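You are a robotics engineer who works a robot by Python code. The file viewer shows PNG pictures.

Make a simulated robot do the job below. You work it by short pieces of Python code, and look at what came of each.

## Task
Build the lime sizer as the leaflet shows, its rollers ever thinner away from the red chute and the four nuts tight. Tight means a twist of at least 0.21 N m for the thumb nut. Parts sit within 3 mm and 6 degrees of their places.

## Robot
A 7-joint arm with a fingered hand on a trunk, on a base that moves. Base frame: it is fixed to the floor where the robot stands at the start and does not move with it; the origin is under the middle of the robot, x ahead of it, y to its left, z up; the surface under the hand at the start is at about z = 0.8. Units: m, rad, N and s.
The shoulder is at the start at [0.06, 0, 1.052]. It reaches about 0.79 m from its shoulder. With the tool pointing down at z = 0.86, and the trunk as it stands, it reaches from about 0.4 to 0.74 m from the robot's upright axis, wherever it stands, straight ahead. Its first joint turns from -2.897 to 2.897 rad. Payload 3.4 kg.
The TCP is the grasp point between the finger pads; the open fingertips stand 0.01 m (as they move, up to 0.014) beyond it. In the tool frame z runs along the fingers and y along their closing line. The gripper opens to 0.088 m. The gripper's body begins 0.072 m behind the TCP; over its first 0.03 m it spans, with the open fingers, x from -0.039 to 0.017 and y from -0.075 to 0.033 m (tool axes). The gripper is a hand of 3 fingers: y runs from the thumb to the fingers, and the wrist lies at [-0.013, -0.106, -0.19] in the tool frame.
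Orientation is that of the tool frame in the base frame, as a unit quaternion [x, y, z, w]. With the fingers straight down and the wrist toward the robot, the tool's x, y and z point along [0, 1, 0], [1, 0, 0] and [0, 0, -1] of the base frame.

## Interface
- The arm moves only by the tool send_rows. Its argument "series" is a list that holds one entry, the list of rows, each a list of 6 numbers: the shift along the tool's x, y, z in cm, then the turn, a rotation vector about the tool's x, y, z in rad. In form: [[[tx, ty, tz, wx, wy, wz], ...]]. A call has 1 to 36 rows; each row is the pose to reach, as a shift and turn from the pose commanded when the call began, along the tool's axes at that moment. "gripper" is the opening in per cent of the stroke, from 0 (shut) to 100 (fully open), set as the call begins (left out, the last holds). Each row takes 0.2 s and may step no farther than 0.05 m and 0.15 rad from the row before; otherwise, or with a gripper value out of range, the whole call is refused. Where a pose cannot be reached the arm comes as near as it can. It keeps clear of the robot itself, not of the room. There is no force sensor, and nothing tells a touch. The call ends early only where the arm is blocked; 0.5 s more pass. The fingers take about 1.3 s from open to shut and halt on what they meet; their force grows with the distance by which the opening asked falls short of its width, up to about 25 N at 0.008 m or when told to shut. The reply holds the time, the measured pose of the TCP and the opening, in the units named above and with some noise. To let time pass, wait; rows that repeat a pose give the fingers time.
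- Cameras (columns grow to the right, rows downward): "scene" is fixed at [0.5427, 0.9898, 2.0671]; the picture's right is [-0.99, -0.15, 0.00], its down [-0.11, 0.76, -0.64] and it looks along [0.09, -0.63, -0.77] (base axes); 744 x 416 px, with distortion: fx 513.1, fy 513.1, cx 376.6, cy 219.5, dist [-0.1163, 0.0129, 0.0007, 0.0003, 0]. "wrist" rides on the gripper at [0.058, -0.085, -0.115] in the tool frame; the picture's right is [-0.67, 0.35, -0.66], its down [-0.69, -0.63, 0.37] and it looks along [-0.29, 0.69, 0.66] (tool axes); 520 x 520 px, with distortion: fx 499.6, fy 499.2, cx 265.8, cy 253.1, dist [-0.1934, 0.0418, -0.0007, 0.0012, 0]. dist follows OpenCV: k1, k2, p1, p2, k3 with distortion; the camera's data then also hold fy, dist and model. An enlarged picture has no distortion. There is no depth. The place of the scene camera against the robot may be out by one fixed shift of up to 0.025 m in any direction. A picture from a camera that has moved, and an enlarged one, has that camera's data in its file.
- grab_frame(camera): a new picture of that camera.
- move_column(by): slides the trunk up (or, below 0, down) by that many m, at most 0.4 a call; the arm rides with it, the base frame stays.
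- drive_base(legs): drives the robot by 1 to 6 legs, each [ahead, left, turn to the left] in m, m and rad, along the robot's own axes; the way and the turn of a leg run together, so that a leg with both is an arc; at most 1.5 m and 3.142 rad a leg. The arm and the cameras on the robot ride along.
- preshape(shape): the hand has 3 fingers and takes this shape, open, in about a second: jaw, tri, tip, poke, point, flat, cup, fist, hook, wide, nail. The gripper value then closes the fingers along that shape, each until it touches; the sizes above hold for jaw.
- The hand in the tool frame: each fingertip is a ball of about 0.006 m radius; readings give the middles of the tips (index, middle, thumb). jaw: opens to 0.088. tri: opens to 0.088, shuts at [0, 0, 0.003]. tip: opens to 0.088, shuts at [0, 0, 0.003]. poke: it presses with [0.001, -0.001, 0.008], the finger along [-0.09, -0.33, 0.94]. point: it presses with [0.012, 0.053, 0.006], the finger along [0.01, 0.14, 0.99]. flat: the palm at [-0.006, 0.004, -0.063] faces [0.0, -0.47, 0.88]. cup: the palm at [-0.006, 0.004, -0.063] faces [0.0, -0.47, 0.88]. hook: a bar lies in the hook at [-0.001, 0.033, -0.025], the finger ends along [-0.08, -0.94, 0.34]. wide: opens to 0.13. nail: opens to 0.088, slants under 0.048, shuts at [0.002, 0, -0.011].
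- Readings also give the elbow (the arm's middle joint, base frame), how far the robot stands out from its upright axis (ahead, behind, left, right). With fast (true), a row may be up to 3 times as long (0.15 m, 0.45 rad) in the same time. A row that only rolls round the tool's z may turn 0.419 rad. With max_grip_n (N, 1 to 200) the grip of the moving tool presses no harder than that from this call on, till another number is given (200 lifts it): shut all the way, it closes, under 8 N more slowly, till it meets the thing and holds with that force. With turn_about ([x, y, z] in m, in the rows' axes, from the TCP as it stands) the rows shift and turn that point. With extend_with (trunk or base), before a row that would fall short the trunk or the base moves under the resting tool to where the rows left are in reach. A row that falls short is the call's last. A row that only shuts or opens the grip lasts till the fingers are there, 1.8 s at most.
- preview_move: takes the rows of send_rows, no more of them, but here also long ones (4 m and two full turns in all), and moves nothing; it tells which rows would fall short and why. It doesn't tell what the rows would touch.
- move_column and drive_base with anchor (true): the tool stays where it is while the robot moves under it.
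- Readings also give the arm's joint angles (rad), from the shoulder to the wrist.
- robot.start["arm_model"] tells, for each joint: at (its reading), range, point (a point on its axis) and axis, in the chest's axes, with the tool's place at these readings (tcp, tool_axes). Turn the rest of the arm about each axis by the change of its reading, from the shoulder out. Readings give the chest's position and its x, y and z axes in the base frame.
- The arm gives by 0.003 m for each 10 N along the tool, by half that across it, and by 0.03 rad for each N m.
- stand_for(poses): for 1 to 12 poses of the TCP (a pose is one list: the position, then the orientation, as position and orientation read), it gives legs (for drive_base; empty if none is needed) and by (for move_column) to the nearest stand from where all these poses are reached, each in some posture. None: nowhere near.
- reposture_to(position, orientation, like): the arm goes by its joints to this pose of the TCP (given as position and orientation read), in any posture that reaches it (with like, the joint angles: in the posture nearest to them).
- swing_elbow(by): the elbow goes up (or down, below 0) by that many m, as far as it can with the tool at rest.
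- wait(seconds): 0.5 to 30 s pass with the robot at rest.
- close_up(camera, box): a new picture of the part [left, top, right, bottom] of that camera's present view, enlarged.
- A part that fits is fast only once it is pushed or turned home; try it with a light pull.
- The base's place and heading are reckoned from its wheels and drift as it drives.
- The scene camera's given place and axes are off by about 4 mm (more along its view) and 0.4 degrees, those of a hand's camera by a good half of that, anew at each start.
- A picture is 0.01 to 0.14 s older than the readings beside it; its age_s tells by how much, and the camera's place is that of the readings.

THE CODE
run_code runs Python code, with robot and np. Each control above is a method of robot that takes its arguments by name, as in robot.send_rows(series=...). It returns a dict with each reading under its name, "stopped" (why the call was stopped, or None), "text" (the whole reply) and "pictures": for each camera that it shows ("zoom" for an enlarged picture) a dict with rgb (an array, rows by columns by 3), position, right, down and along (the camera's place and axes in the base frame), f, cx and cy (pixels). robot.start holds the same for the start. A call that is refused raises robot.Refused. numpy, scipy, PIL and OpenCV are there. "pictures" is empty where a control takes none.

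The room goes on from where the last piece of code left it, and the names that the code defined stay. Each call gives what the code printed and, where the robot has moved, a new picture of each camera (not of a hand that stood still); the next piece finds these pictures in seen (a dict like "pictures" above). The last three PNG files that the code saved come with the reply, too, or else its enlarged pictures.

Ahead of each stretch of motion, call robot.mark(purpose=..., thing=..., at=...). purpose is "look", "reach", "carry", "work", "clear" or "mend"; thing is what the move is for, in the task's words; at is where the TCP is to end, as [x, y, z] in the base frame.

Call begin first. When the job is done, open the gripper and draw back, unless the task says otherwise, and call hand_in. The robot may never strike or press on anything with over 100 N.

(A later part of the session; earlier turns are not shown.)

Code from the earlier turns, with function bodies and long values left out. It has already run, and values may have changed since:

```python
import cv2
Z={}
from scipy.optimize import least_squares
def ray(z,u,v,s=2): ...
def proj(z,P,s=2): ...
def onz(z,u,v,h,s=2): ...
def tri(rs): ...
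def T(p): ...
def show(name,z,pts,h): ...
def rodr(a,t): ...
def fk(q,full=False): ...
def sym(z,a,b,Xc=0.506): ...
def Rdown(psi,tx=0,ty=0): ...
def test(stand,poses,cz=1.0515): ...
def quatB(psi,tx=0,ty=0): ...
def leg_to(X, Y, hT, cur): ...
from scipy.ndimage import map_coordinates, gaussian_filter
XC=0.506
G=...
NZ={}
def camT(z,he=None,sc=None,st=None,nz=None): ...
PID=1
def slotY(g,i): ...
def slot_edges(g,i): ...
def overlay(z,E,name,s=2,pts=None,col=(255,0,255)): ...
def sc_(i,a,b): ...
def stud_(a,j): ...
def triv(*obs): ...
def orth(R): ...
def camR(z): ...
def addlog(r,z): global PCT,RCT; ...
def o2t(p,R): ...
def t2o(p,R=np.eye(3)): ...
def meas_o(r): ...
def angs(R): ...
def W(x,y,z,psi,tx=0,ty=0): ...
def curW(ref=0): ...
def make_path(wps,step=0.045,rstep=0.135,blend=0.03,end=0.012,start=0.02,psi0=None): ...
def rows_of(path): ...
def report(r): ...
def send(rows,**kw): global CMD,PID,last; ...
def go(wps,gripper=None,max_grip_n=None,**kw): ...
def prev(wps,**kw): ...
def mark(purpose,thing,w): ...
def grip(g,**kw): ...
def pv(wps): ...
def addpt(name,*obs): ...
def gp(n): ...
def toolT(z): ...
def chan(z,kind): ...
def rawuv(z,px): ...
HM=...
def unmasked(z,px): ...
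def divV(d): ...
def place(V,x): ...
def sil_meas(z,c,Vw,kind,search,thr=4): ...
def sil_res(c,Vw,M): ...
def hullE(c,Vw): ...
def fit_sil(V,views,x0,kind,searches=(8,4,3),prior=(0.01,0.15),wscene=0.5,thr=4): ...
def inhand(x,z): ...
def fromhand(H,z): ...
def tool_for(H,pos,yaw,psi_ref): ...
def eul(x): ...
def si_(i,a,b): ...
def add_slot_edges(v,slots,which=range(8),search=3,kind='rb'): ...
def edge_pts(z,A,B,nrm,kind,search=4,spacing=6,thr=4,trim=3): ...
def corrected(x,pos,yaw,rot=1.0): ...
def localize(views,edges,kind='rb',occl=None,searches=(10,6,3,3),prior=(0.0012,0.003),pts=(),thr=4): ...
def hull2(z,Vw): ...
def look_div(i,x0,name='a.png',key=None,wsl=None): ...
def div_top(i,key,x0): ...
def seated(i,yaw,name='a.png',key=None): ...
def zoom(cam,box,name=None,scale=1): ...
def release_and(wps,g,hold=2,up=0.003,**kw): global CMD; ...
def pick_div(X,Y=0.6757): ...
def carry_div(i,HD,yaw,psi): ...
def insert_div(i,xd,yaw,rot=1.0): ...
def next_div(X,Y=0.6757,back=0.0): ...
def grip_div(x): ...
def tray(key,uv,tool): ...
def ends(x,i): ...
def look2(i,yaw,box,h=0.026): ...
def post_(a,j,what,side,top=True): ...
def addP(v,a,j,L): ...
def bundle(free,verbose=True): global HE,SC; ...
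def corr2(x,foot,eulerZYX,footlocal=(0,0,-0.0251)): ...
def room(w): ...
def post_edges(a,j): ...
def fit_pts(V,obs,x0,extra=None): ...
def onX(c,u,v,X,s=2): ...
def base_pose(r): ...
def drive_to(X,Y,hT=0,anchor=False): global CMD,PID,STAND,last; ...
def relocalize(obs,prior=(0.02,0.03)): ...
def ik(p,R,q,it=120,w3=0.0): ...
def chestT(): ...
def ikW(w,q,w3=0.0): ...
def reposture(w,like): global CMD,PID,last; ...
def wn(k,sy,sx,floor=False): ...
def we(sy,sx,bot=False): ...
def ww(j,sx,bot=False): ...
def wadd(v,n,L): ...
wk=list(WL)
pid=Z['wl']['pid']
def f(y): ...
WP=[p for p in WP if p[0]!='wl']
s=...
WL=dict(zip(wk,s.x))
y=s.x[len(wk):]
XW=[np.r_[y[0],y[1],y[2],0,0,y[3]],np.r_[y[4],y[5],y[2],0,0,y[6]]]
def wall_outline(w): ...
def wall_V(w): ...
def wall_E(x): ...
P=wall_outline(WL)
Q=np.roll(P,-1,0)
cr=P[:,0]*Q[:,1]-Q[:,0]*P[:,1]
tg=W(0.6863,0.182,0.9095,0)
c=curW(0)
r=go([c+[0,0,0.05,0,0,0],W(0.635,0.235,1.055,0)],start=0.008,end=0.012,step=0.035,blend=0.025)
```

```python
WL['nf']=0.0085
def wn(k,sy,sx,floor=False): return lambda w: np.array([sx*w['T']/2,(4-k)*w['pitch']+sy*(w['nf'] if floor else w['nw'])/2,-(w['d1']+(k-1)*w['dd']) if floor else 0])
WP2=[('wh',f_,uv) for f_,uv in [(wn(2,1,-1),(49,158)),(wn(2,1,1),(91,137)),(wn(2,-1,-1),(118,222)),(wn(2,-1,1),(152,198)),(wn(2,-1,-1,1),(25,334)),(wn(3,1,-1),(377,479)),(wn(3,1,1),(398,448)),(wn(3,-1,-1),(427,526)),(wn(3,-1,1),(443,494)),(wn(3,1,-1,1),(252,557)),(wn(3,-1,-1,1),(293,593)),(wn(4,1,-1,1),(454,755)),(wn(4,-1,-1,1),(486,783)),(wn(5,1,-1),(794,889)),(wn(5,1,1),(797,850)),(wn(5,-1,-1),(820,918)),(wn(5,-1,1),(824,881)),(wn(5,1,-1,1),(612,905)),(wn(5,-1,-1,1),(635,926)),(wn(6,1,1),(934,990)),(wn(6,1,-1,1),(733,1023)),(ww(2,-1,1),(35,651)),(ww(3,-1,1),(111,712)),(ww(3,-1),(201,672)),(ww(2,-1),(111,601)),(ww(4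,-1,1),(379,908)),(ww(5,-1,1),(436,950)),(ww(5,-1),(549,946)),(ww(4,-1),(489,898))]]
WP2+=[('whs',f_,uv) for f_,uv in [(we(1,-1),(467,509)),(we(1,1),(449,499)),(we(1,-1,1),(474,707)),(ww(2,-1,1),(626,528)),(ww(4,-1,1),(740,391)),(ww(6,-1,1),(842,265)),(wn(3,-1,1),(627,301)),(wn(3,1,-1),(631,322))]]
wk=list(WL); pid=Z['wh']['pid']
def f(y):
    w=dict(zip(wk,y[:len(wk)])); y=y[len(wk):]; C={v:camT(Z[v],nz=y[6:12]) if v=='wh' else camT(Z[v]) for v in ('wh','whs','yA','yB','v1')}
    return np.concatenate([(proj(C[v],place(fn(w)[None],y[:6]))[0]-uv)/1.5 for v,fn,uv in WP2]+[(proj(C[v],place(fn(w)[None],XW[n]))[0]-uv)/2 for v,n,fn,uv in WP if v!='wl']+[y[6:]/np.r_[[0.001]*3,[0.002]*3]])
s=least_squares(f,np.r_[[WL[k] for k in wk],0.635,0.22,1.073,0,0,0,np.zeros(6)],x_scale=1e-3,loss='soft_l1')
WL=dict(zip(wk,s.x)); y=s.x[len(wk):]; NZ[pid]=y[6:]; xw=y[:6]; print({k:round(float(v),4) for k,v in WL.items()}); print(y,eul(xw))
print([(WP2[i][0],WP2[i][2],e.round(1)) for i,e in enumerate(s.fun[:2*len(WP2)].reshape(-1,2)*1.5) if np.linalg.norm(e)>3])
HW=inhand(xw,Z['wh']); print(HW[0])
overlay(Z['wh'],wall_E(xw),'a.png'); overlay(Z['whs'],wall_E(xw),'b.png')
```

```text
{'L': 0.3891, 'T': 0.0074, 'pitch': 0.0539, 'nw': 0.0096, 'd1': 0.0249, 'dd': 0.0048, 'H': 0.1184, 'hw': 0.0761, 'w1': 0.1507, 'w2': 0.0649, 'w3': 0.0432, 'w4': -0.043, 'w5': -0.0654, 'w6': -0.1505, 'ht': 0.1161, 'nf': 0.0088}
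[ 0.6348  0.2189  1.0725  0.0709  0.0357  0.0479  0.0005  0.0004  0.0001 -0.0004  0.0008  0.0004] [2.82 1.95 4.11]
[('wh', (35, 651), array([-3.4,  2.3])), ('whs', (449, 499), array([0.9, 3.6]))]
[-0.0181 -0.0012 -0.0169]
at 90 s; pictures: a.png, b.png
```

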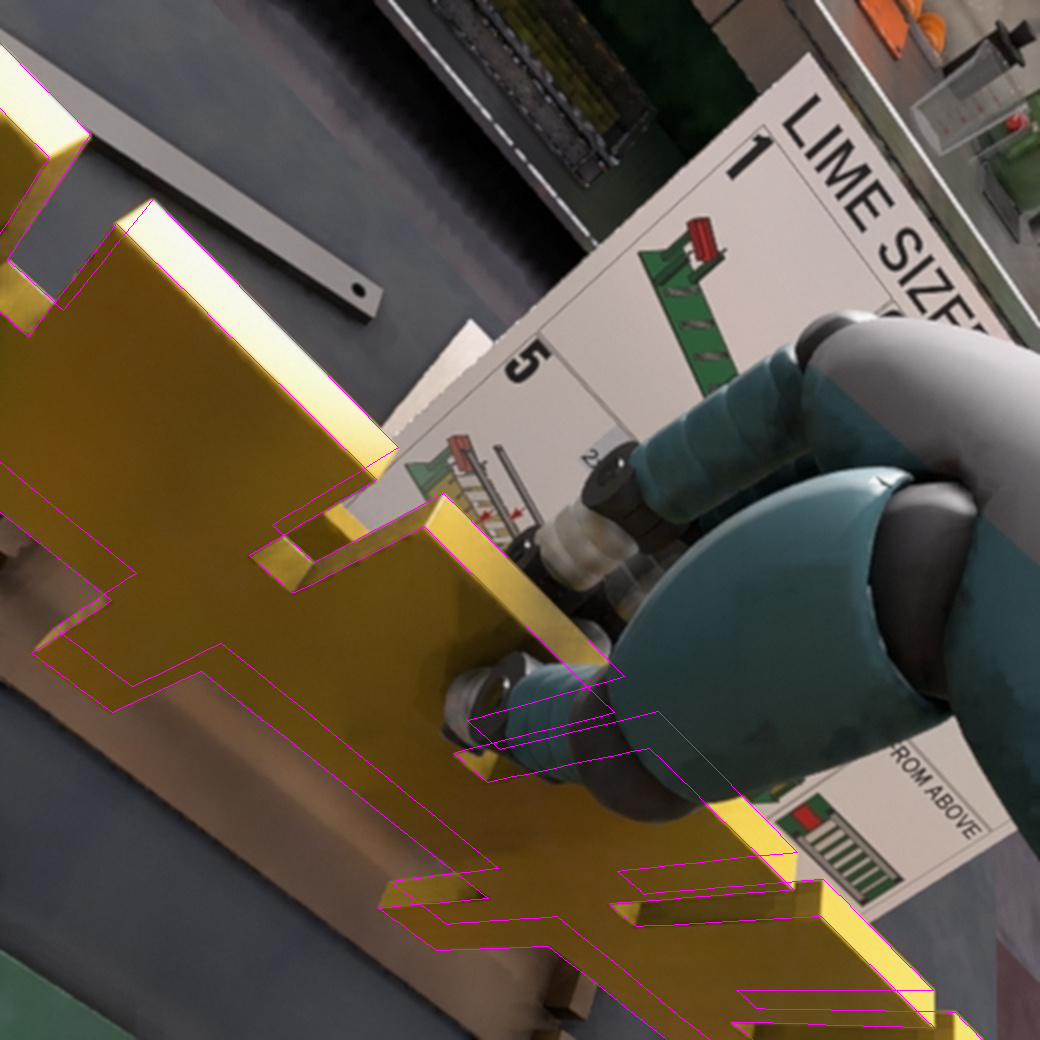

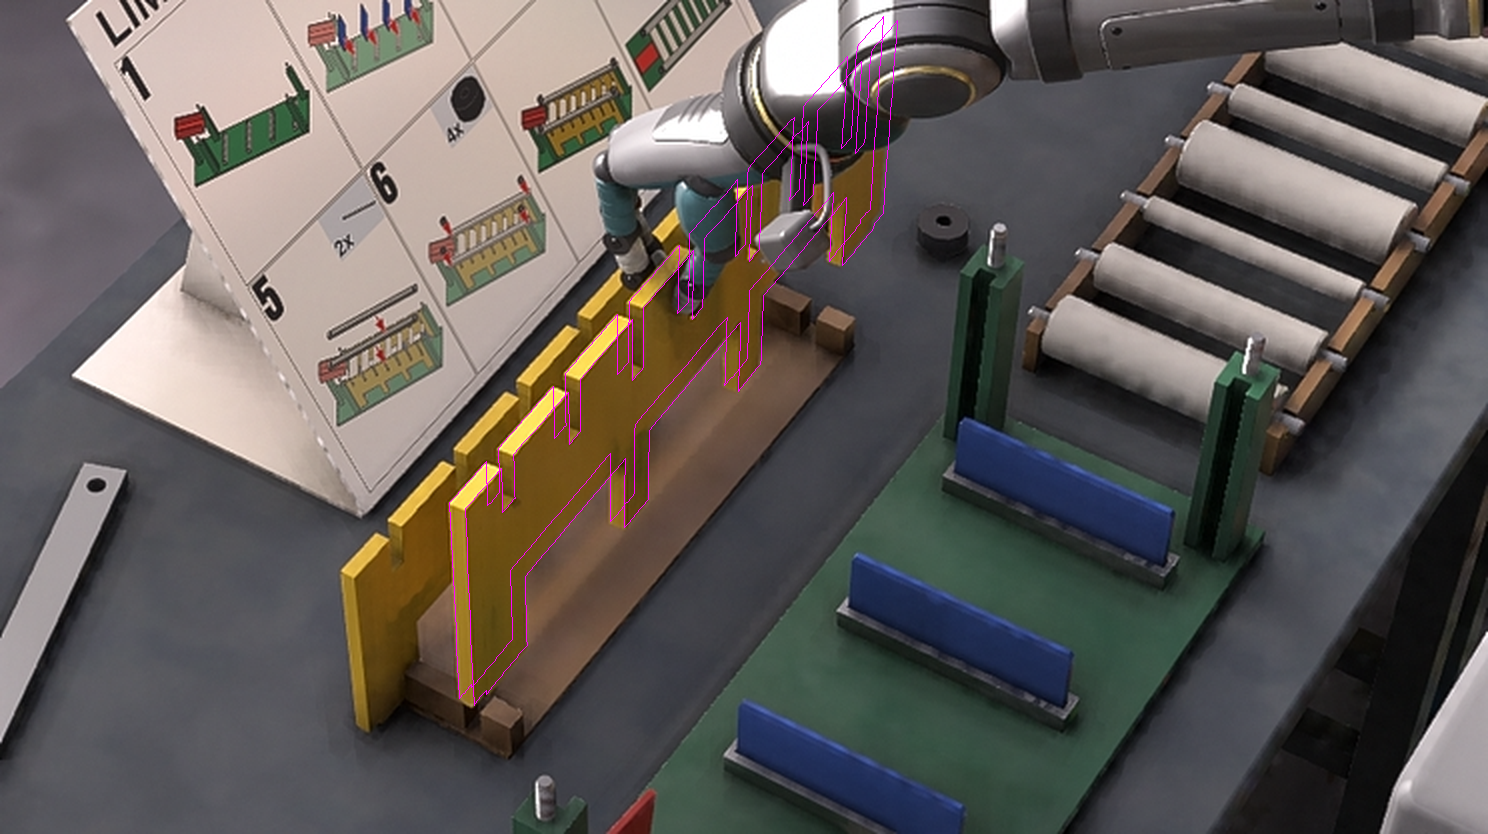

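```python
Z['t']=zoom('scene',[335,215,385,245],'c.png',2)
def edge_any(z,A,B,search=4,spacing=6,thr=3,trim=4):
    if 'sm' not in z: z['sm']=[gaussian_filter(z['rgb'][...,k].astype(float),0.6) for k in range(3)]
    L=np.linalg.norm(B-A); h,w=z['rgb'].shape[:2]
    if L<2*trim+2 or L>3000: return np.zeros((0,2))
    d=(B-A)/L; n=np.array([-d[1],d[0]]); s=np.arange(-search-1,search+1.01,0.25); out=[]
    for p in A+np.linspace(trim,L-trim,max(2,int(L/spacing)))[:,None]*d:
        if not(search+3<p[0]<w-search-4 and search+3<p[1]<h-search-4): continue
        pr=np.array([np.mean([map_coordinates(im,(p+k*d+s[:,None]*n)[:,::-1].T,order=1) for k in(-1.5,0,1.5)],0) for im in z['sm']])
        g=np.linalg.norm(pr[:,8:]-pr[:,:-8],axis=0)/2; ss=s[4:-4]; i=int(np.argmax(g*(1-0.3*(ss/search)**2)))
        if g[i]<thr or i<2 or i>len(g)-3: continue
        lo,hi=max(0,i-4),min(len(g),i+5); ww_=np.clip(g[lo:hi]-0.5*g[i],0,None); out.append(p+n*(ww_@ss[lo:hi]/ww_.sum()))
    return np.array(out).reshape(-1,2)
def wall_sil(cam):
    """edges of the wall seen from the -x side and above: (A,B,kind); kind 'y' = yellow inside"""
    w=WL; E_=[]; t=w['T']/2; ys=[w['L']/2]+[(4-k)*w['pitch']+s*w['nw']/2 for k in range(1,8) for s in(1,-1)]+[-w['L']/2]
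    for a,b in zip(ys[::2],ys[1::2]): E_+=[([t,a,0],[t,b,0],'y')]
    for a,b in((1,2),(3,4),(5,6)): E_.append(([-t,w['w%d'%a]-0.006,-w['hw']],[-t,w['w%d'%b]+0.006,-w['hw']],'y'))
    for a,b in((2,3),(4,5)): E_.append(([-t,w['w%d'%a],-w['H']],[-t,w['w%d'%b],-w['H']],'y'))
    for j in (1,3,5): E_.append(([-t,w['w%d'%j],-w['hw']],[-t,w['w%d'%j],-w['H']],'y'))
    if cam=='wrist':
        for k in (2,3,5):
            E_.append((wn(k,1,-1,1)(w),wn(k,-1,-1,1)(w),'a')); E_.append((wn(k,-1,-1,1)(w),wn(k,-1,-1)(w),'a'))
        E_.append((wn(3,1,-1,1)(w),wn(3,1,-1)(w),'a')); E_.append((wn(3,1,-1)(w),wn(3,1,1)(w),'a')); E_.append((wn(3,-1,-1)(w),wn(3,-1,1)(w),'a'));E_.append((wn(2,-1,-1)(w),wn(2,-1,1)(w),'a'))
    else:
        E_+=[([t,w['L']/2,0],[t,w['L']/2,-w['ht']+0.004],'y'),([-t,-w['L']/2,0],[-t,-w['L']/2,-w['ht']+0.004],'y'),([-t,w['L']/2-0.012,-w['H']],[-t,w['w1'],-w['H']],'y'),([-t,-w['L']/2+0.012,-w['H']],[-t,w['w6'],-w['H']],'y')]
    return [(np.array(a,float),np.array(b,float),k) for a,b,k in E_]
def fit_wall(views,x0,searches=(10,5,3),zmin=None,verbose=True):
    x=np.array(x0,float); C={v:camT(Z[v]) for v in views}
    for se in searches:
        M=[]
        for v in views:
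            z=Z[v]
            for A,B,kd in wall_sil(z['cam']):
                Pw=place(np.array([A,B,[0,(A[1]+B[1])/2+(0.01 if A[1]==B[1] and abs(A[1])<0.19 else -0.01*np.sign(A[1]) if A[1]==B[1] else 0),-0.05 if A[1]!=B[1] else (A[2]+B[2])/2]]),x)
                if ((Pw-C[v]['position'])@C[v]['along']).min()<0.04: continue
                if zmin is not None and Pw[:2,2].min()<zmin: continue
                uv=proj(C[v],Pw,1)
                if np.abs(uv).max()>3000: continue
                if kd=='y' and se>3: px=edge_pts(z,uv[0],uv[1],uv[2]-(uv[0]+uv[1])/2,'yellow',se,thr=6)
                elif se<=5: px=edge_any(z,uv[0],uv[1],se)
                else: continue
                px=unmasked(z,px)
                if len(px): M.append((v,A,B,px))
        s=least_squares(lambda y: np.concatenate([sil_res(C[v],place(np.array([A,B]),y),[(0,1,px)]) for v,A,B,px in M]+[(y-x0)/np.r_[[0.01]*3,[0.1]*3]]),x,x_scale=1e-3,loss='soft_l1' if se>6 else 'cauchy'); x=s.x
    if verbose: print('wall',x[:3],eul(x),'rms',round(float(np.sqrt(np.mean(s.fun**2))),2),'n',len(s.fun))
    return x
YC=(G['Yf0']+G['Yf1'])/2
def wends(x,a):
    b=place(np.array([[0,WL['L']/2,-WL['ht']],[0,-WL['L']/2,-WL['ht']]]),x)
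    return (b-[[XC+a*G['Xs'],YC+WL['L']/2,G['zp']],[XC+a*G['Xs'],YC-WL['L']/2,G['zp']]]).ravel()*1000
xw=fit_wall(['wh'],xw,(5,3)); HW=inhand(xw,Z['wh'])
tg=corr2(xw,[XC+G['Xs'],YC,G['zp']+0.012],[0,0,0],(0,0,-WL['ht'])); print(tg[:3],np.degrees(tg[3:]))
r=go([tg+[0.02,0,0.016,0,0,0],tg],start=0.008,end=0.006,step=0.02,blend=0.012); print(r['fingertips'])
k='wa%d'%PID; Z[k]=zoom('wrist',[0,0,520,520]); ks='ws%d'%PID; Z[ks]=zoom('scene',[335,130,475,260])
xw=fit_wall([k],fromhand(HW,Z[k]),(20,10,5,3)); print(wends(xw,1)); HW=inhand(xw,Z[k])
overlay(Z[k],wall_E(xw),'a.png'); overlay(Z[ks],wall_E(xw),'b.png')
```

```text
wall [0.6347 0.2189 1.0727] [2.86 1.84 4.1 ] rms 0.87 n 204
[0.5777 0.2411 1.0413] [-2.7926 -2.0373 -4.0079]
6 rows
t 92.1 stopped None meas [0.5776 0.2412 1.0421] [-2.65 -1.83 -4.06] cmd [0.5777 0.2411 1.0413] [-2.79 -2.04 -4.01] gap 0.001 q [-1.007, 0.204, -0.363, 1.717, -0.562, 0.812, 0.998] trunk 0.066
[[0.0045, 0.0054, 0.0025], [-0.0086, 0.006, 0.004], [-0.0003, -0.0092, 0.0019]]
cam in tool [ 0.0585 -0.086  -0.1138] [ 0.0023 -0.0002 -0.0016]
wall [0.5827 0.2272 1.0465] [-1.41  1.27 -2.66] rms 1.75 n 147
[  8.5423  -4.7898 -10.4139  -0.6018  -4.2639   7.6236]
at 92 s; pictures: scene, wrist, c.png, a.png, b.png
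```

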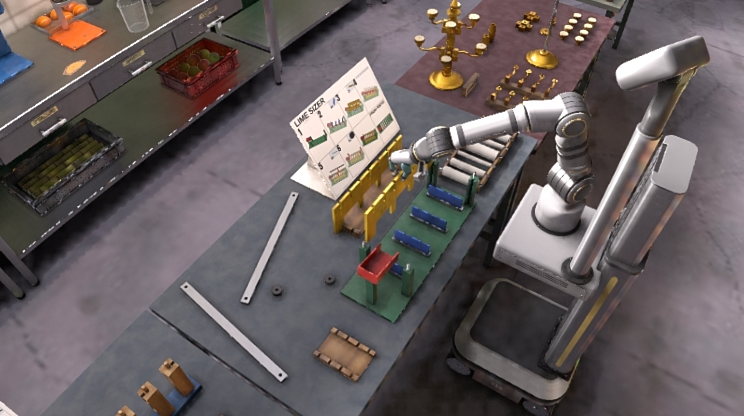

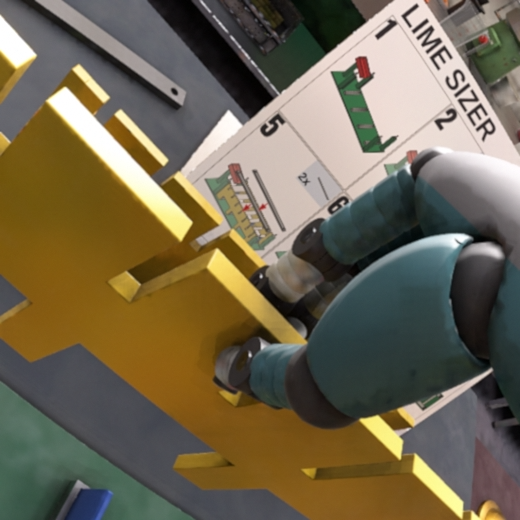

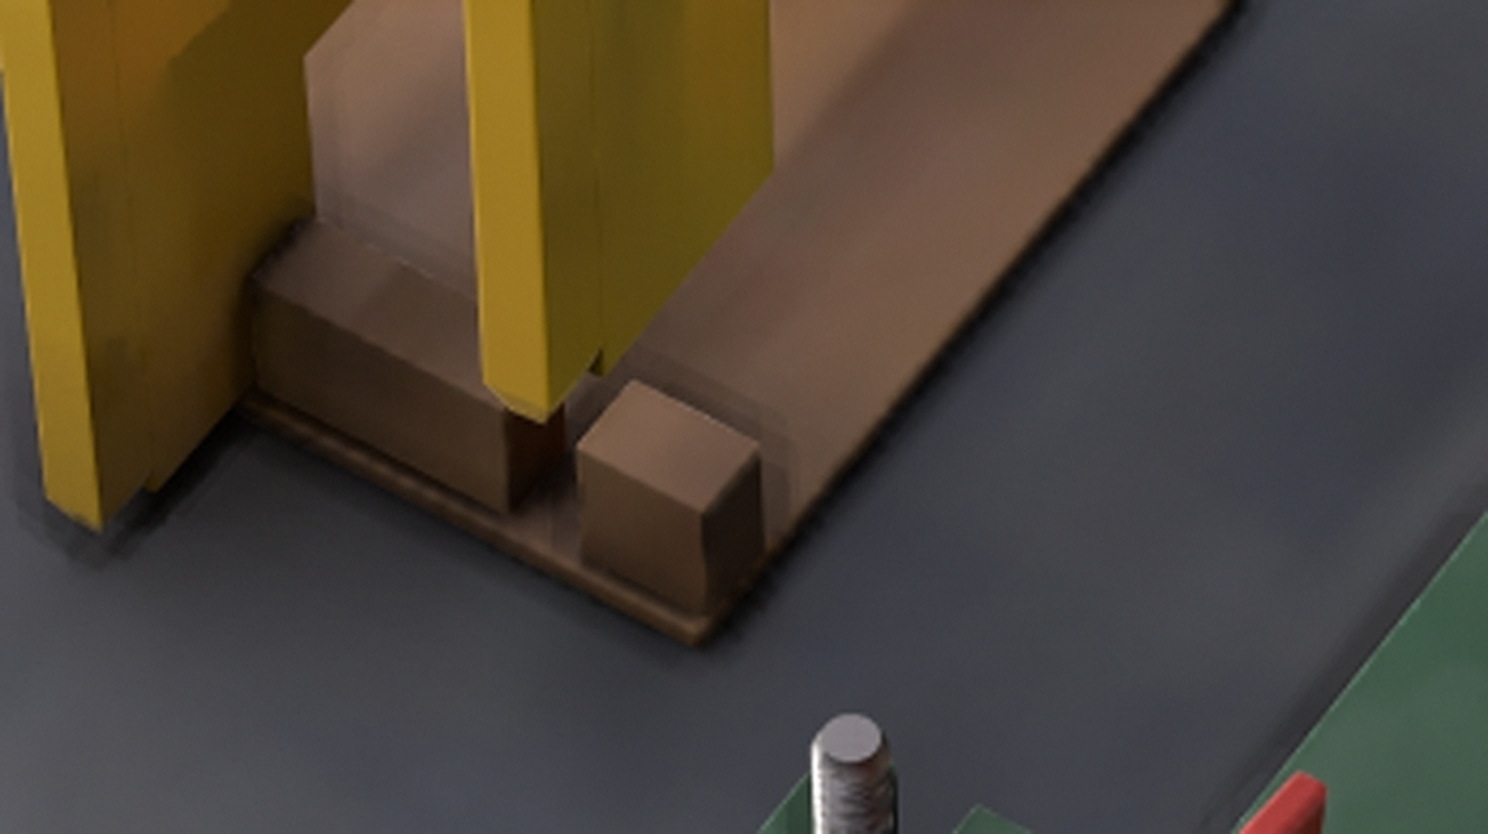

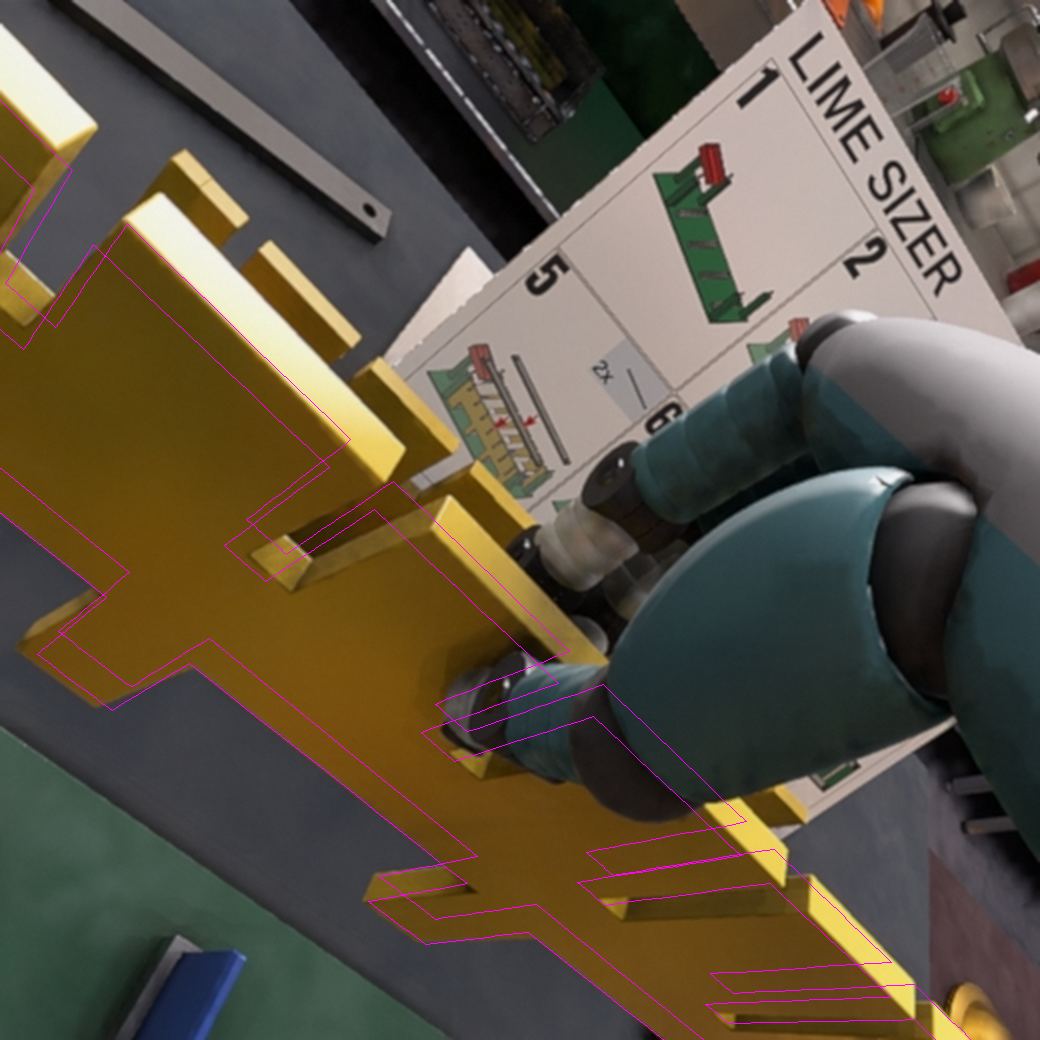

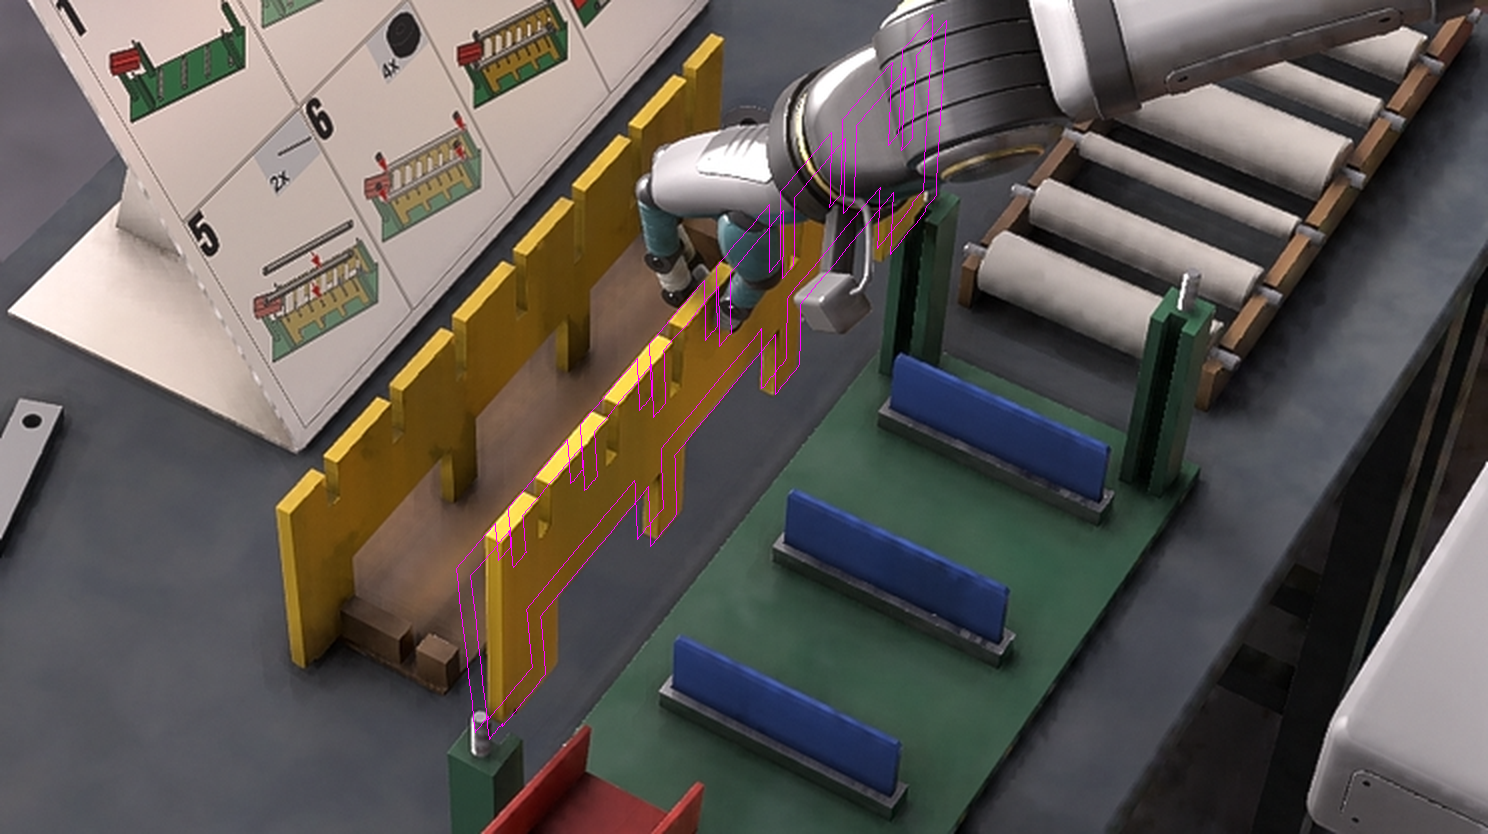

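```python
def gmag(z):
    if 'gm' not in z:
        a=np.log(z['rgb'].astype(np.float32)+25); g=np.sqrt(sum(cv2.Sobel(cv2.GaussianBlur(a[...,k],(0,0),0.8),cv2.CV_32F,dx,1-dx)**2 for k in range(3) for dx in(0,1)))
        z['gm']=cv2.GaussianBlur(np.minimum(g,0.8).astype(np.float32),(0,0),1.0)
    return z['gm']
def chamfer_fit(v,x0,segs,rng=(0.004,0.07),n=1500,seed=0):
    """coarse pose search: maximise the gradient under the model's edges"""
    z=Z[v]; c=camT(z); P=np.concatenate([np.linspace(A,B,max(3,int(np.linalg.norm(B-A)/0.002))) for A,B in segs])
    uv=proj(c,place(P,x0),1); h,w=z['rgb'].shape[:2]; ok=(uv[:,0]>8)&(uv[:,0]<w-8)&(uv[:,1]>8)&(uv[:,1]<h-8)
    if z['cam']=='wrist': ok&=np.array([cv2.pointPolygonTest(HM,(float(a),float(b)),True)<-6 for a,b in rawuv(z,uv)])
    P=P[ok]; g0=gmag(z); rs=np.random.RandomState(seed); x=np.array(x0,float)
    from scipy.optimize import minimize
    best=None
    for sg in (5,2.5,0.5):
        g=cv2.GaussianBlur(g0,(0,0),sg); sc=lambda y: -map_coordinates(g,proj(c,place(P,x0+y*np.r_[[0.001]*3,[0.01]*3]),1)[:,::-1].T,order=1,mode='nearest').mean()+2e-4*(y[:3]@y[:3])
        starts=[np.zeros(6)]+[np.r_[rs.randn(3)*0.7,rs.randn(3)*3] for i in range(6)] if best is None else best
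        res=sorted([minimize(sc,y,method='L-BFGS-B',options=dict(eps=0.02,maxiter=40)) for y in starts],key=lambda r:r.fun); best=[r.x for r in res[:4]]
    print('score',[round(-r.fun,3) for r in res]); return x0+best[0]*np.r_[[0.001]*3,[0.01]*3]
HWref=inhand(np.r_[0.6348,0.2189,1.0725,0.0709,0.0357,0.0479],Z['wh'])
def wall_now(k,H):
    segs=[(A,B) for A,B,_ in wall_sil('wrist')]
    x=chamfer_fit(k,fromhand(H,Z[k]),segs); return fit_wall([k],x,(3,3))
xw=wall_now(k,HWref); print(wends(xw,1)); HW=inhand(xw,Z[k]); print(HW[0])
xs=fit_wall([k,ks],xw,(3,3)); print(wends(xs,1))
overlay(Z[k],wall_E(xw),'a.png'); overlay(Z[ks],wall_E(xw),'b.png')
Z['e1']=zoom('scene',[350,225,400,265],'c.png',2)
```

```text
score [np.float64(0.746), np.float64(0.746), np.float64(0.745), np.float64(0.745)]
wall [0.5757 0.2241 1.0587] [0.91 0.52 1.97] rms 0.76 n 207
[-4.4257  1.489  17.4205  1.65    1.7667  4.0339]
[-0.0185 -0.001  -0.0165]
wall [0.5761 0.2241 1.0584] [0.79 0.54 1.84] rms 1.33 n 324
[-3.6651  1.2768 16.6032  1.5736  1.5128  4.1041]
at 92 s; pictures: a.png, b.png, c.png
```

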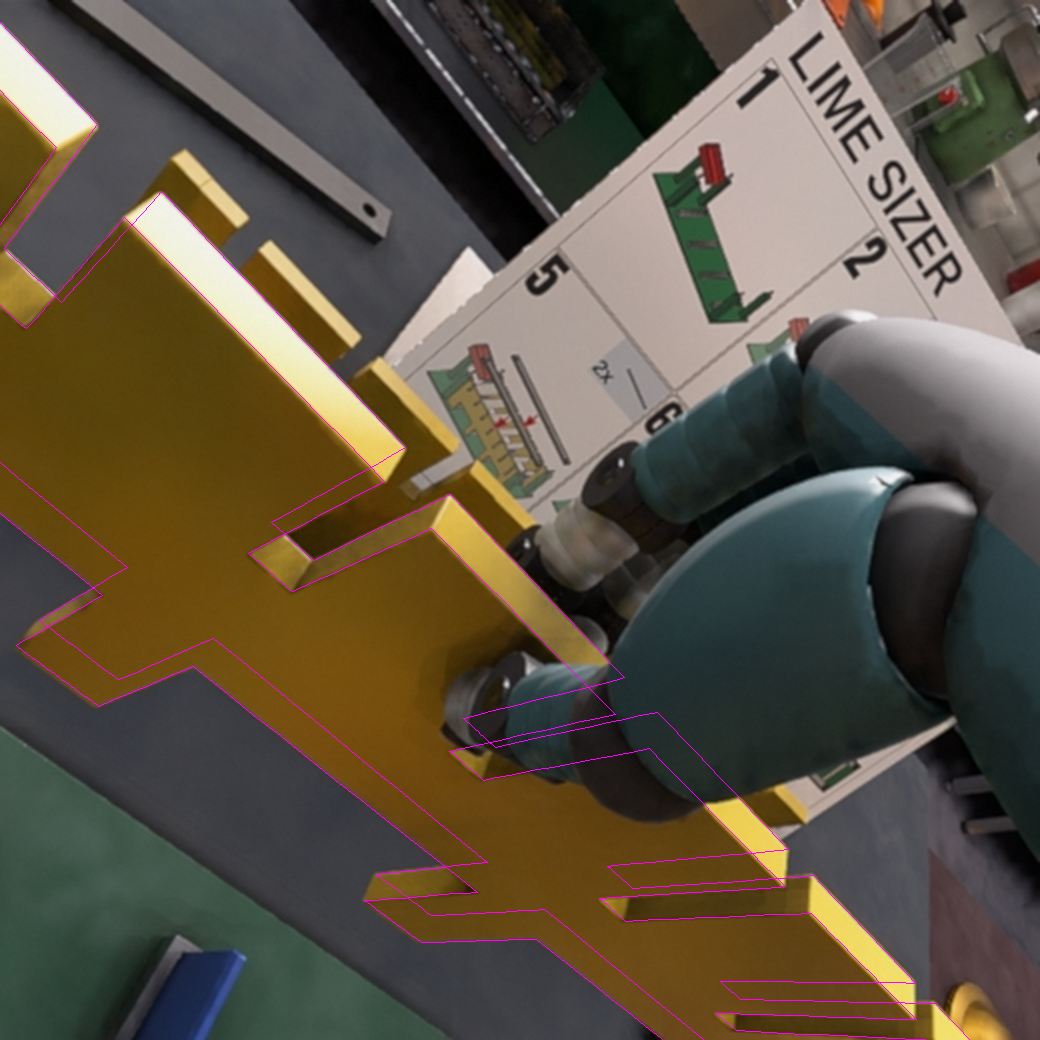

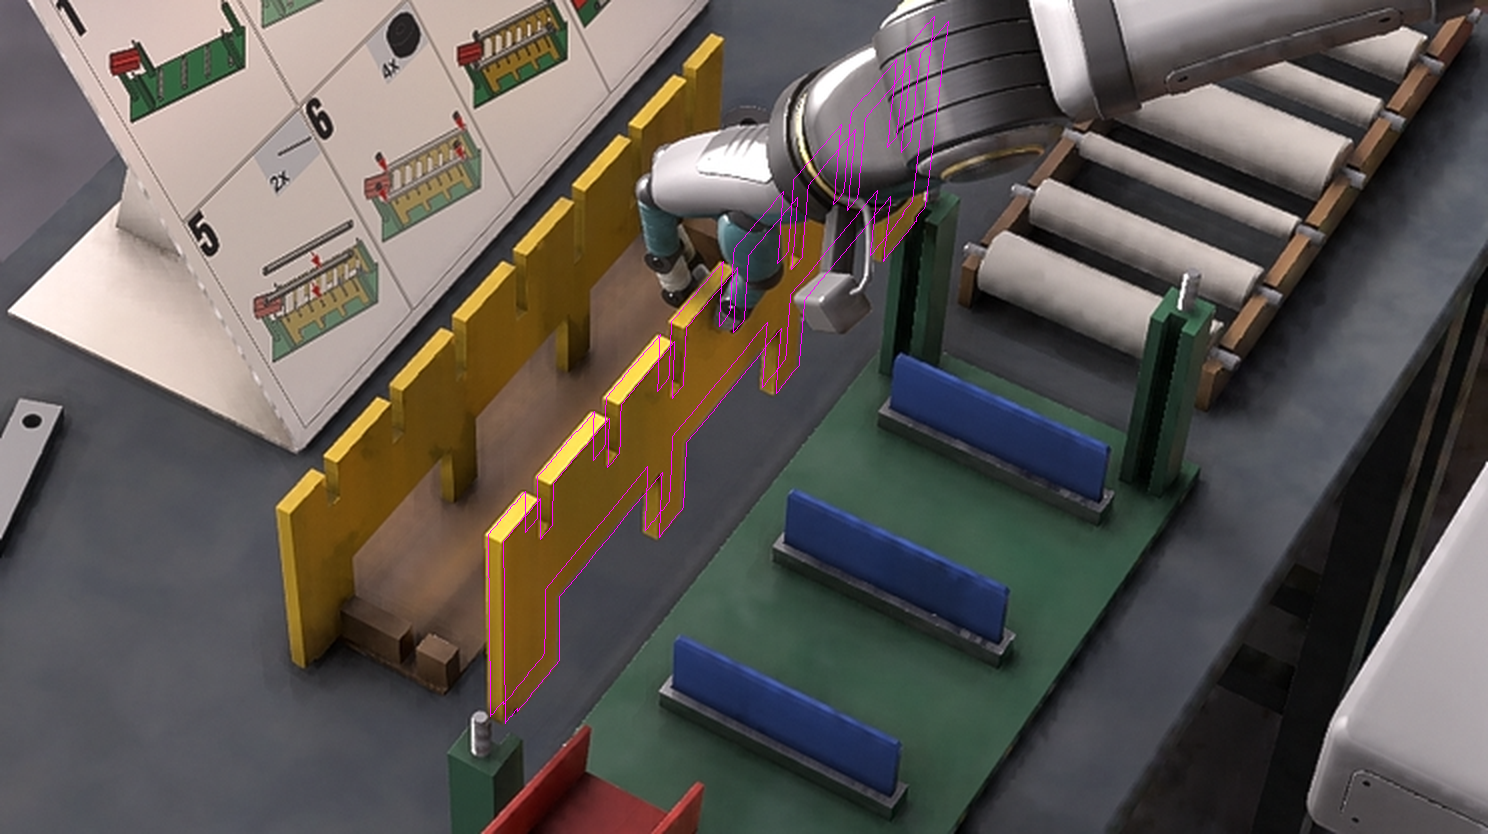

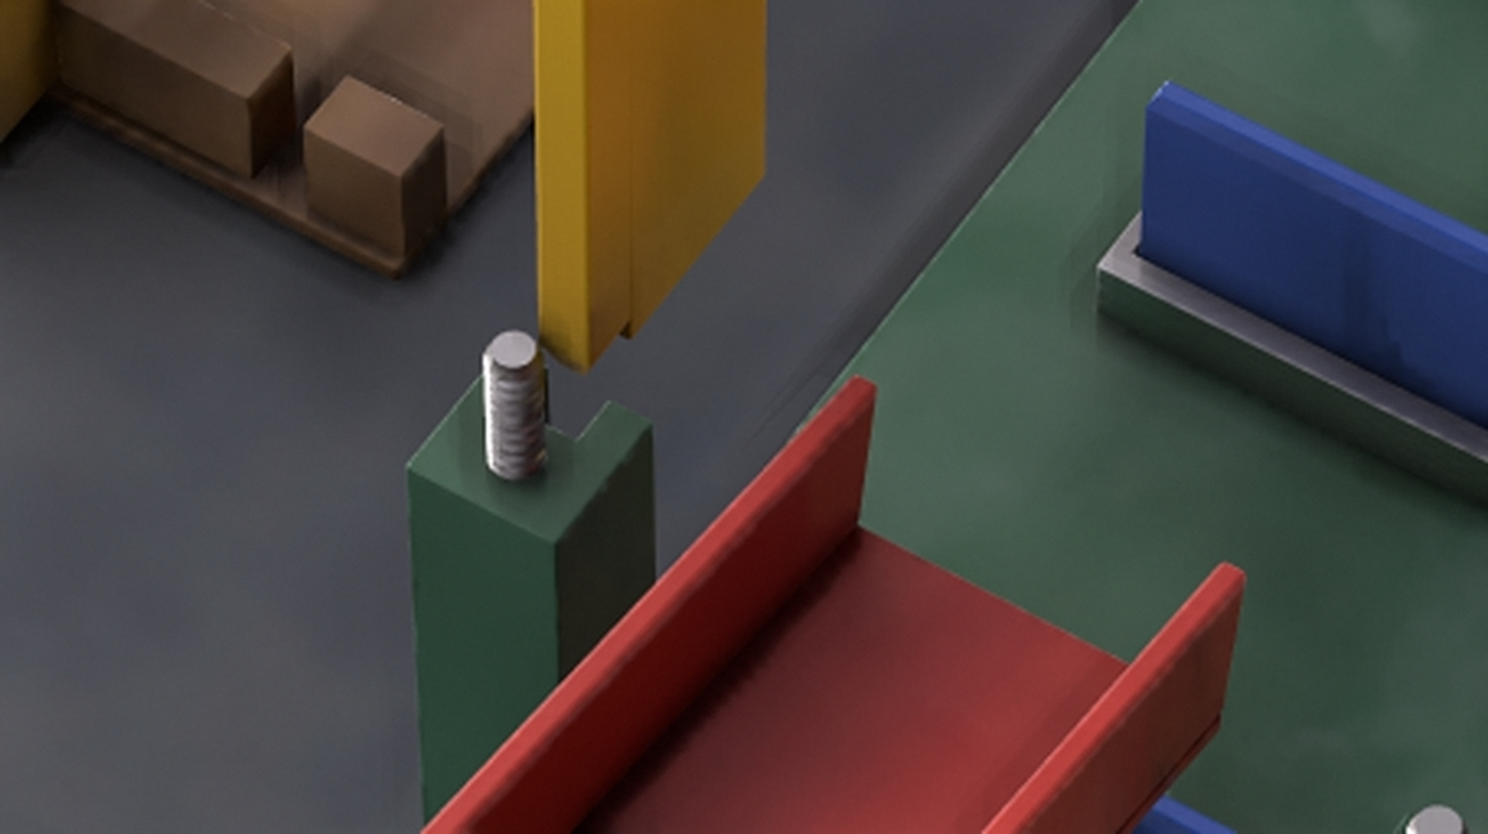

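```python
Z['e0']=zoom('scene',[410,145,460,185],'c.png',2)
VW1=lambda fn: place(fn(WL)[None],XW[1])[0]
addpt('h2',('bars',(846,61)),('wl',(298,180)),('wh',(359,289)))
pts=[(k,VW1(we(1,1)),(183,149)),(k,VW1(wn(1,1,1)),(250,217)),(k,VW1(wn(1,-1,1)),(268,240)),(k,VW1(wn(2,1,1)),(361,339)),(k,VW1(wn(2,-1,1)),(378,356)),(k,sc_(3,1,1)(G),(177,935)),(k,gp('h2'),(370,210))]
print([ (proj(camT(Z[k]),P)[0]-uv).round(1) for _,P,uv in pts])
def loc_pts(pts,prior=(0.0012,0.0025)):
    pid=Z[pts[0][0]]['pid']
    s=least_squares(lambda y: np.concatenate([(proj(camT(Z[v],nz=y),P)[0]-uv)/1.5 for v,P,uv in pts]+[y/np.r_[[prior[0]]*3,[prior[1]]*3]]),np.zeros(6),x_scale=1e-3,loss='soft_l1')
    NZ[pid]=s.x; print('nz',s.x,'res',(s.fun[:-6]*1.5).round(1))
loc_pts(pts)
xw=fromhand(HW,Z[k]); print(eul(xw),wends(xw,1))
PE=[]
for j in (0,1):
    Pp=lambda w,s: post_(1,j,w,s,True)(G); L=[Pp('face',-1),Pp('lip',-1),Pp('gback',-1),Pp('gback',1),Pp('lip',1),Pp('face',1),Pp('back',1),Pp('back',-1)]
    PE+=list(zip(L,L[1:]+L[:1]))
overlay(Z['e0'],wall_E(xw)+PE,'a.png'); overlay(Z['e1'],wall_E(xw)+PE,'b.png')
```

```text
h2 [0.9403 0.3061 0.8146] [0.0004 0.0011 0.0014]
[array([-1.4, -7.1]), array([-3.8, -6.4]), array([-0.5, -6.9]), array([-1.9, -8.5]), array([-0.1, -5.6]), array([-1.7, -3. ]), array([-1.3, -3.7])]
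nz [0.0003 0.0017 0.0013 0.0004 0.0001 0.0006] res [ 0.6  0.1 -2.1  0.2  1.  -0.4 -0.8 -2.7  0.9  0.   0.   0.5 -0.4  0.3]
[0.95 0.53 1.99] [-4.2453  3.1798 18.8039  2.0628  3.4663  5.271 ]
at 92 s; pictures: c.png, a.png, b.png
```

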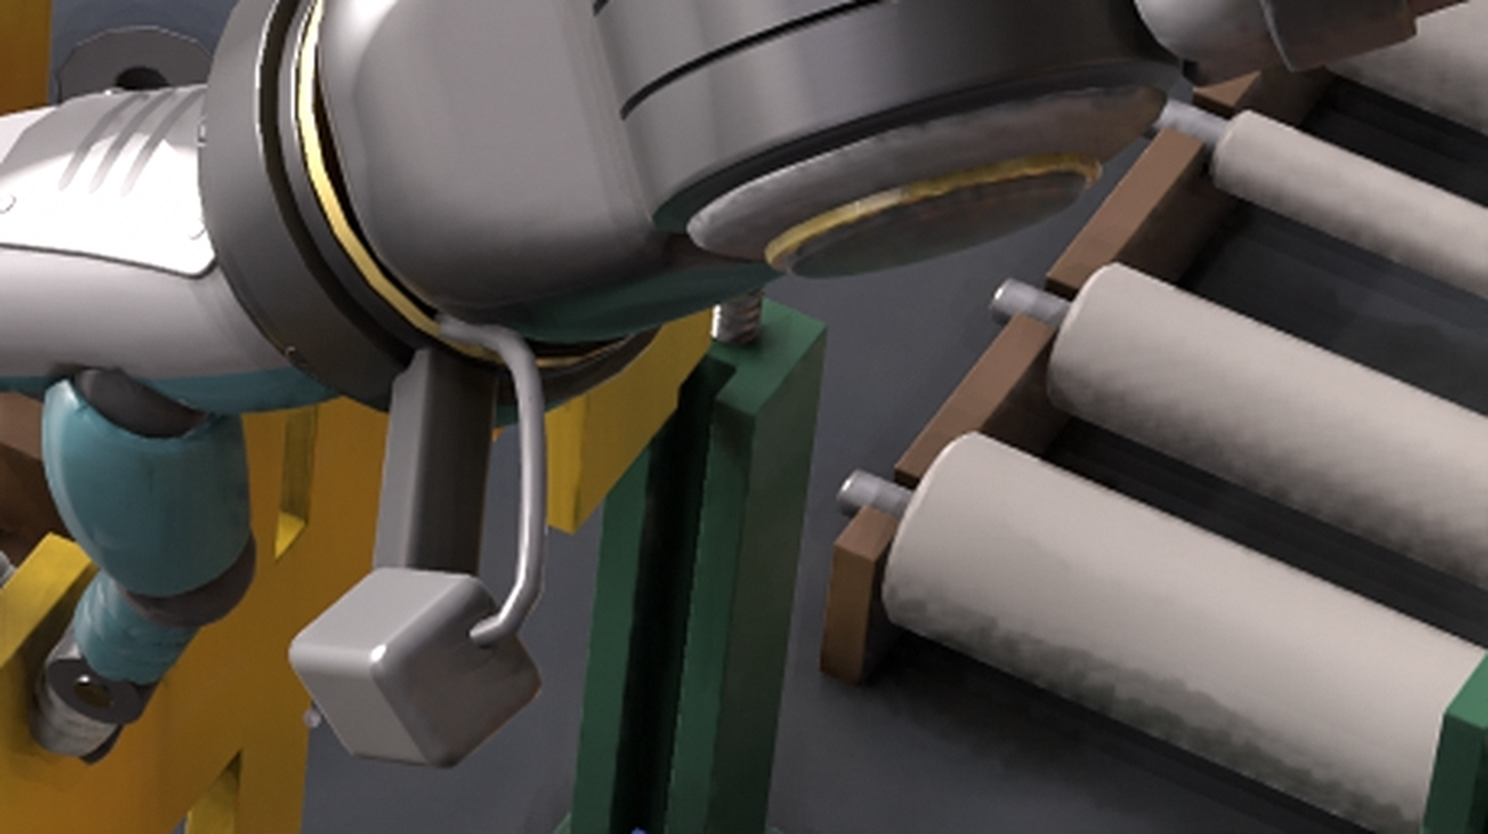

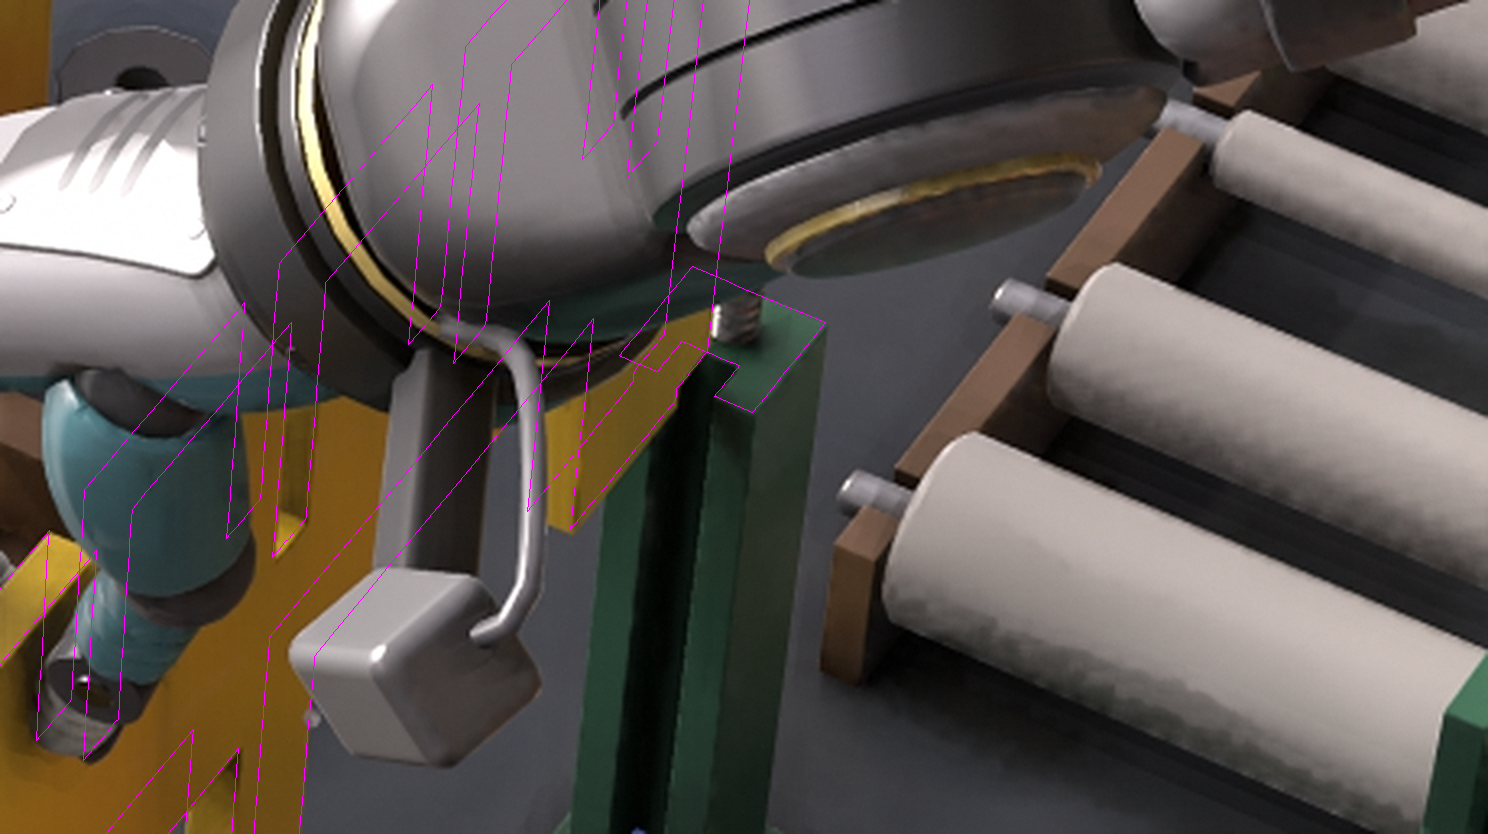

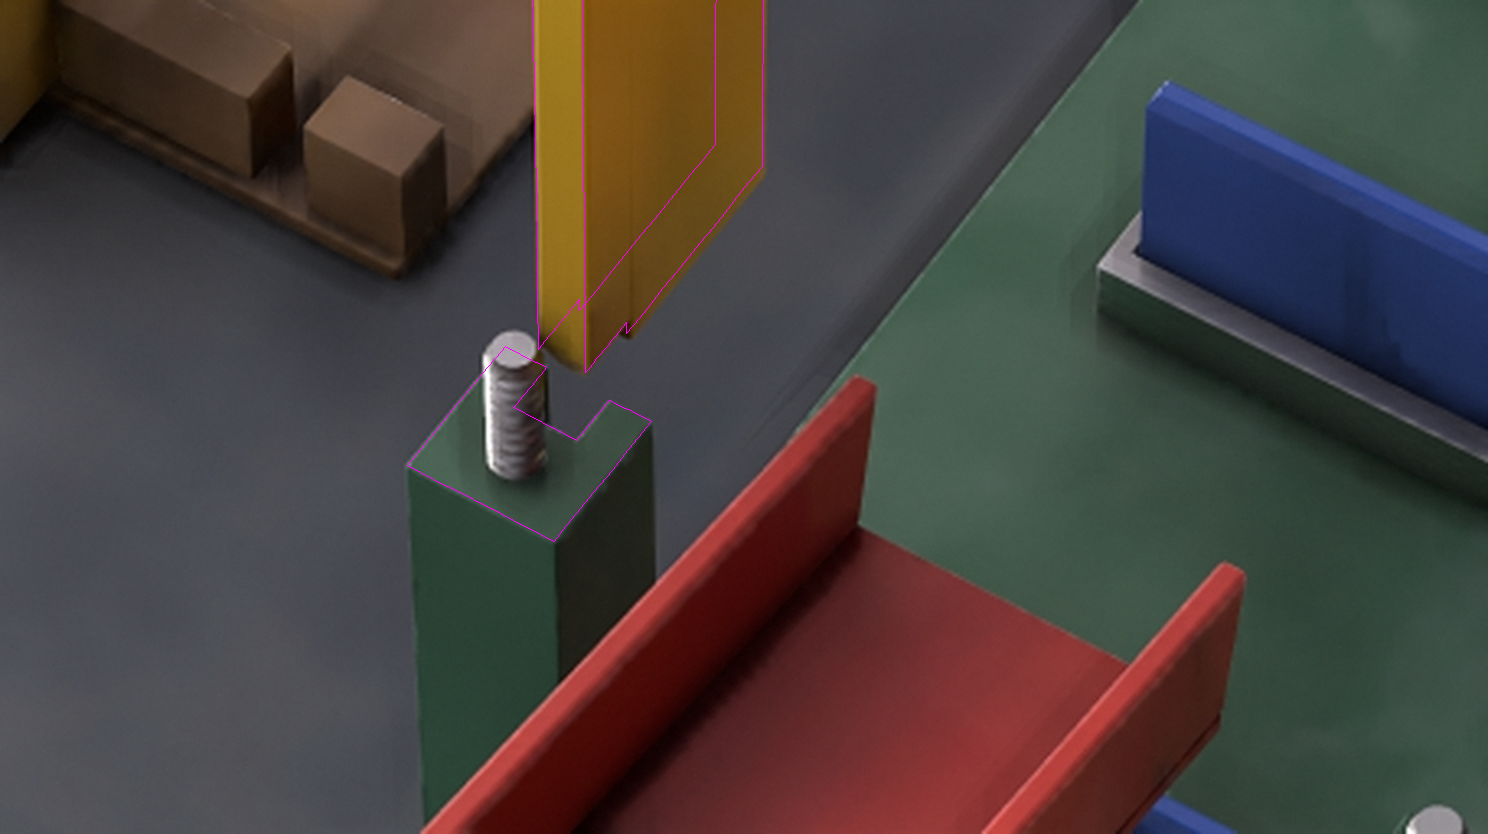

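```python
def wpose(x,a,end,off,eulerZYX):
    sy=1 if end==1 else -1
    return corr2(x,[XC+a*G['Xs']+off[0],YC+sy*WL['L']/2+off[1],G['zp']+off[2]],eulerZYX,(0,sy*WL['L']/2,-WL['ht']))
f=lambda h: wpose(xw,1,0,[0,0.0008,h],[0,0,1.8])
mark('work','yellow side wall',W(0.576,0.242,0.914,0))
r=send(rows_of([f(0.0065),f(0.0045),f(0.001),f(-0.003)])); print(r['fingertips'])
def wall_look(a,H,boxes=([410,145,460,185],[350,225,400,265])):
    k='wa%d'%PID; Z[k]=zoom('wrist',[0,0,520,520]); Z['e0']=zoom('scene',boxes[0]); Z['e1']=zoom('scene',boxes[1])
    x=wall_now(k,H); print(wends(x,a))
    overlay(Z[k],wall_E(x),'c.png'); overlay(Z['e0'],wall_E(x),'a.png'); overlay(Z['e1'],wall_E(x),'b.png'); return x,k
xw,k=wall_look(1,HW); HW=inhand(xw,Z[k])
```

```text
t 93.3 stopped None meas [0.5778 0.2388 1.0314] [-3.57 -2.48 -4.14] cmd [0.578  0.2388 1.0324] [-3.76 -2.58 -4.17] gap 0.001 q [-1.016, 0.209, -0.372, 1.749, -0.6, 0.789, 1.054] trunk 0.066
[[0.0045, 0.0054, 0.0025], [-0.0086, 0.006, 0.004], [-0.0003, -0.0092, 0.0019]]
cam in tool [ 0.059  -0.0858 -0.1161] [ 0.0023  0.0013 -0.0001]
score [np.float64(0.745), np.float64(0.745), np.float64(0.745), np.float64(0.745)]
wall [0.5755 0.2225 1.0506] [ 0.01 -0.31  1.65] rms 0.8 n 208
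[ 0.0794 -0.6808  8.214   0.2298 -0.519  -3.0073]
at 93 s; pictures: scene, wrist, c.png, a.png, b.png
```

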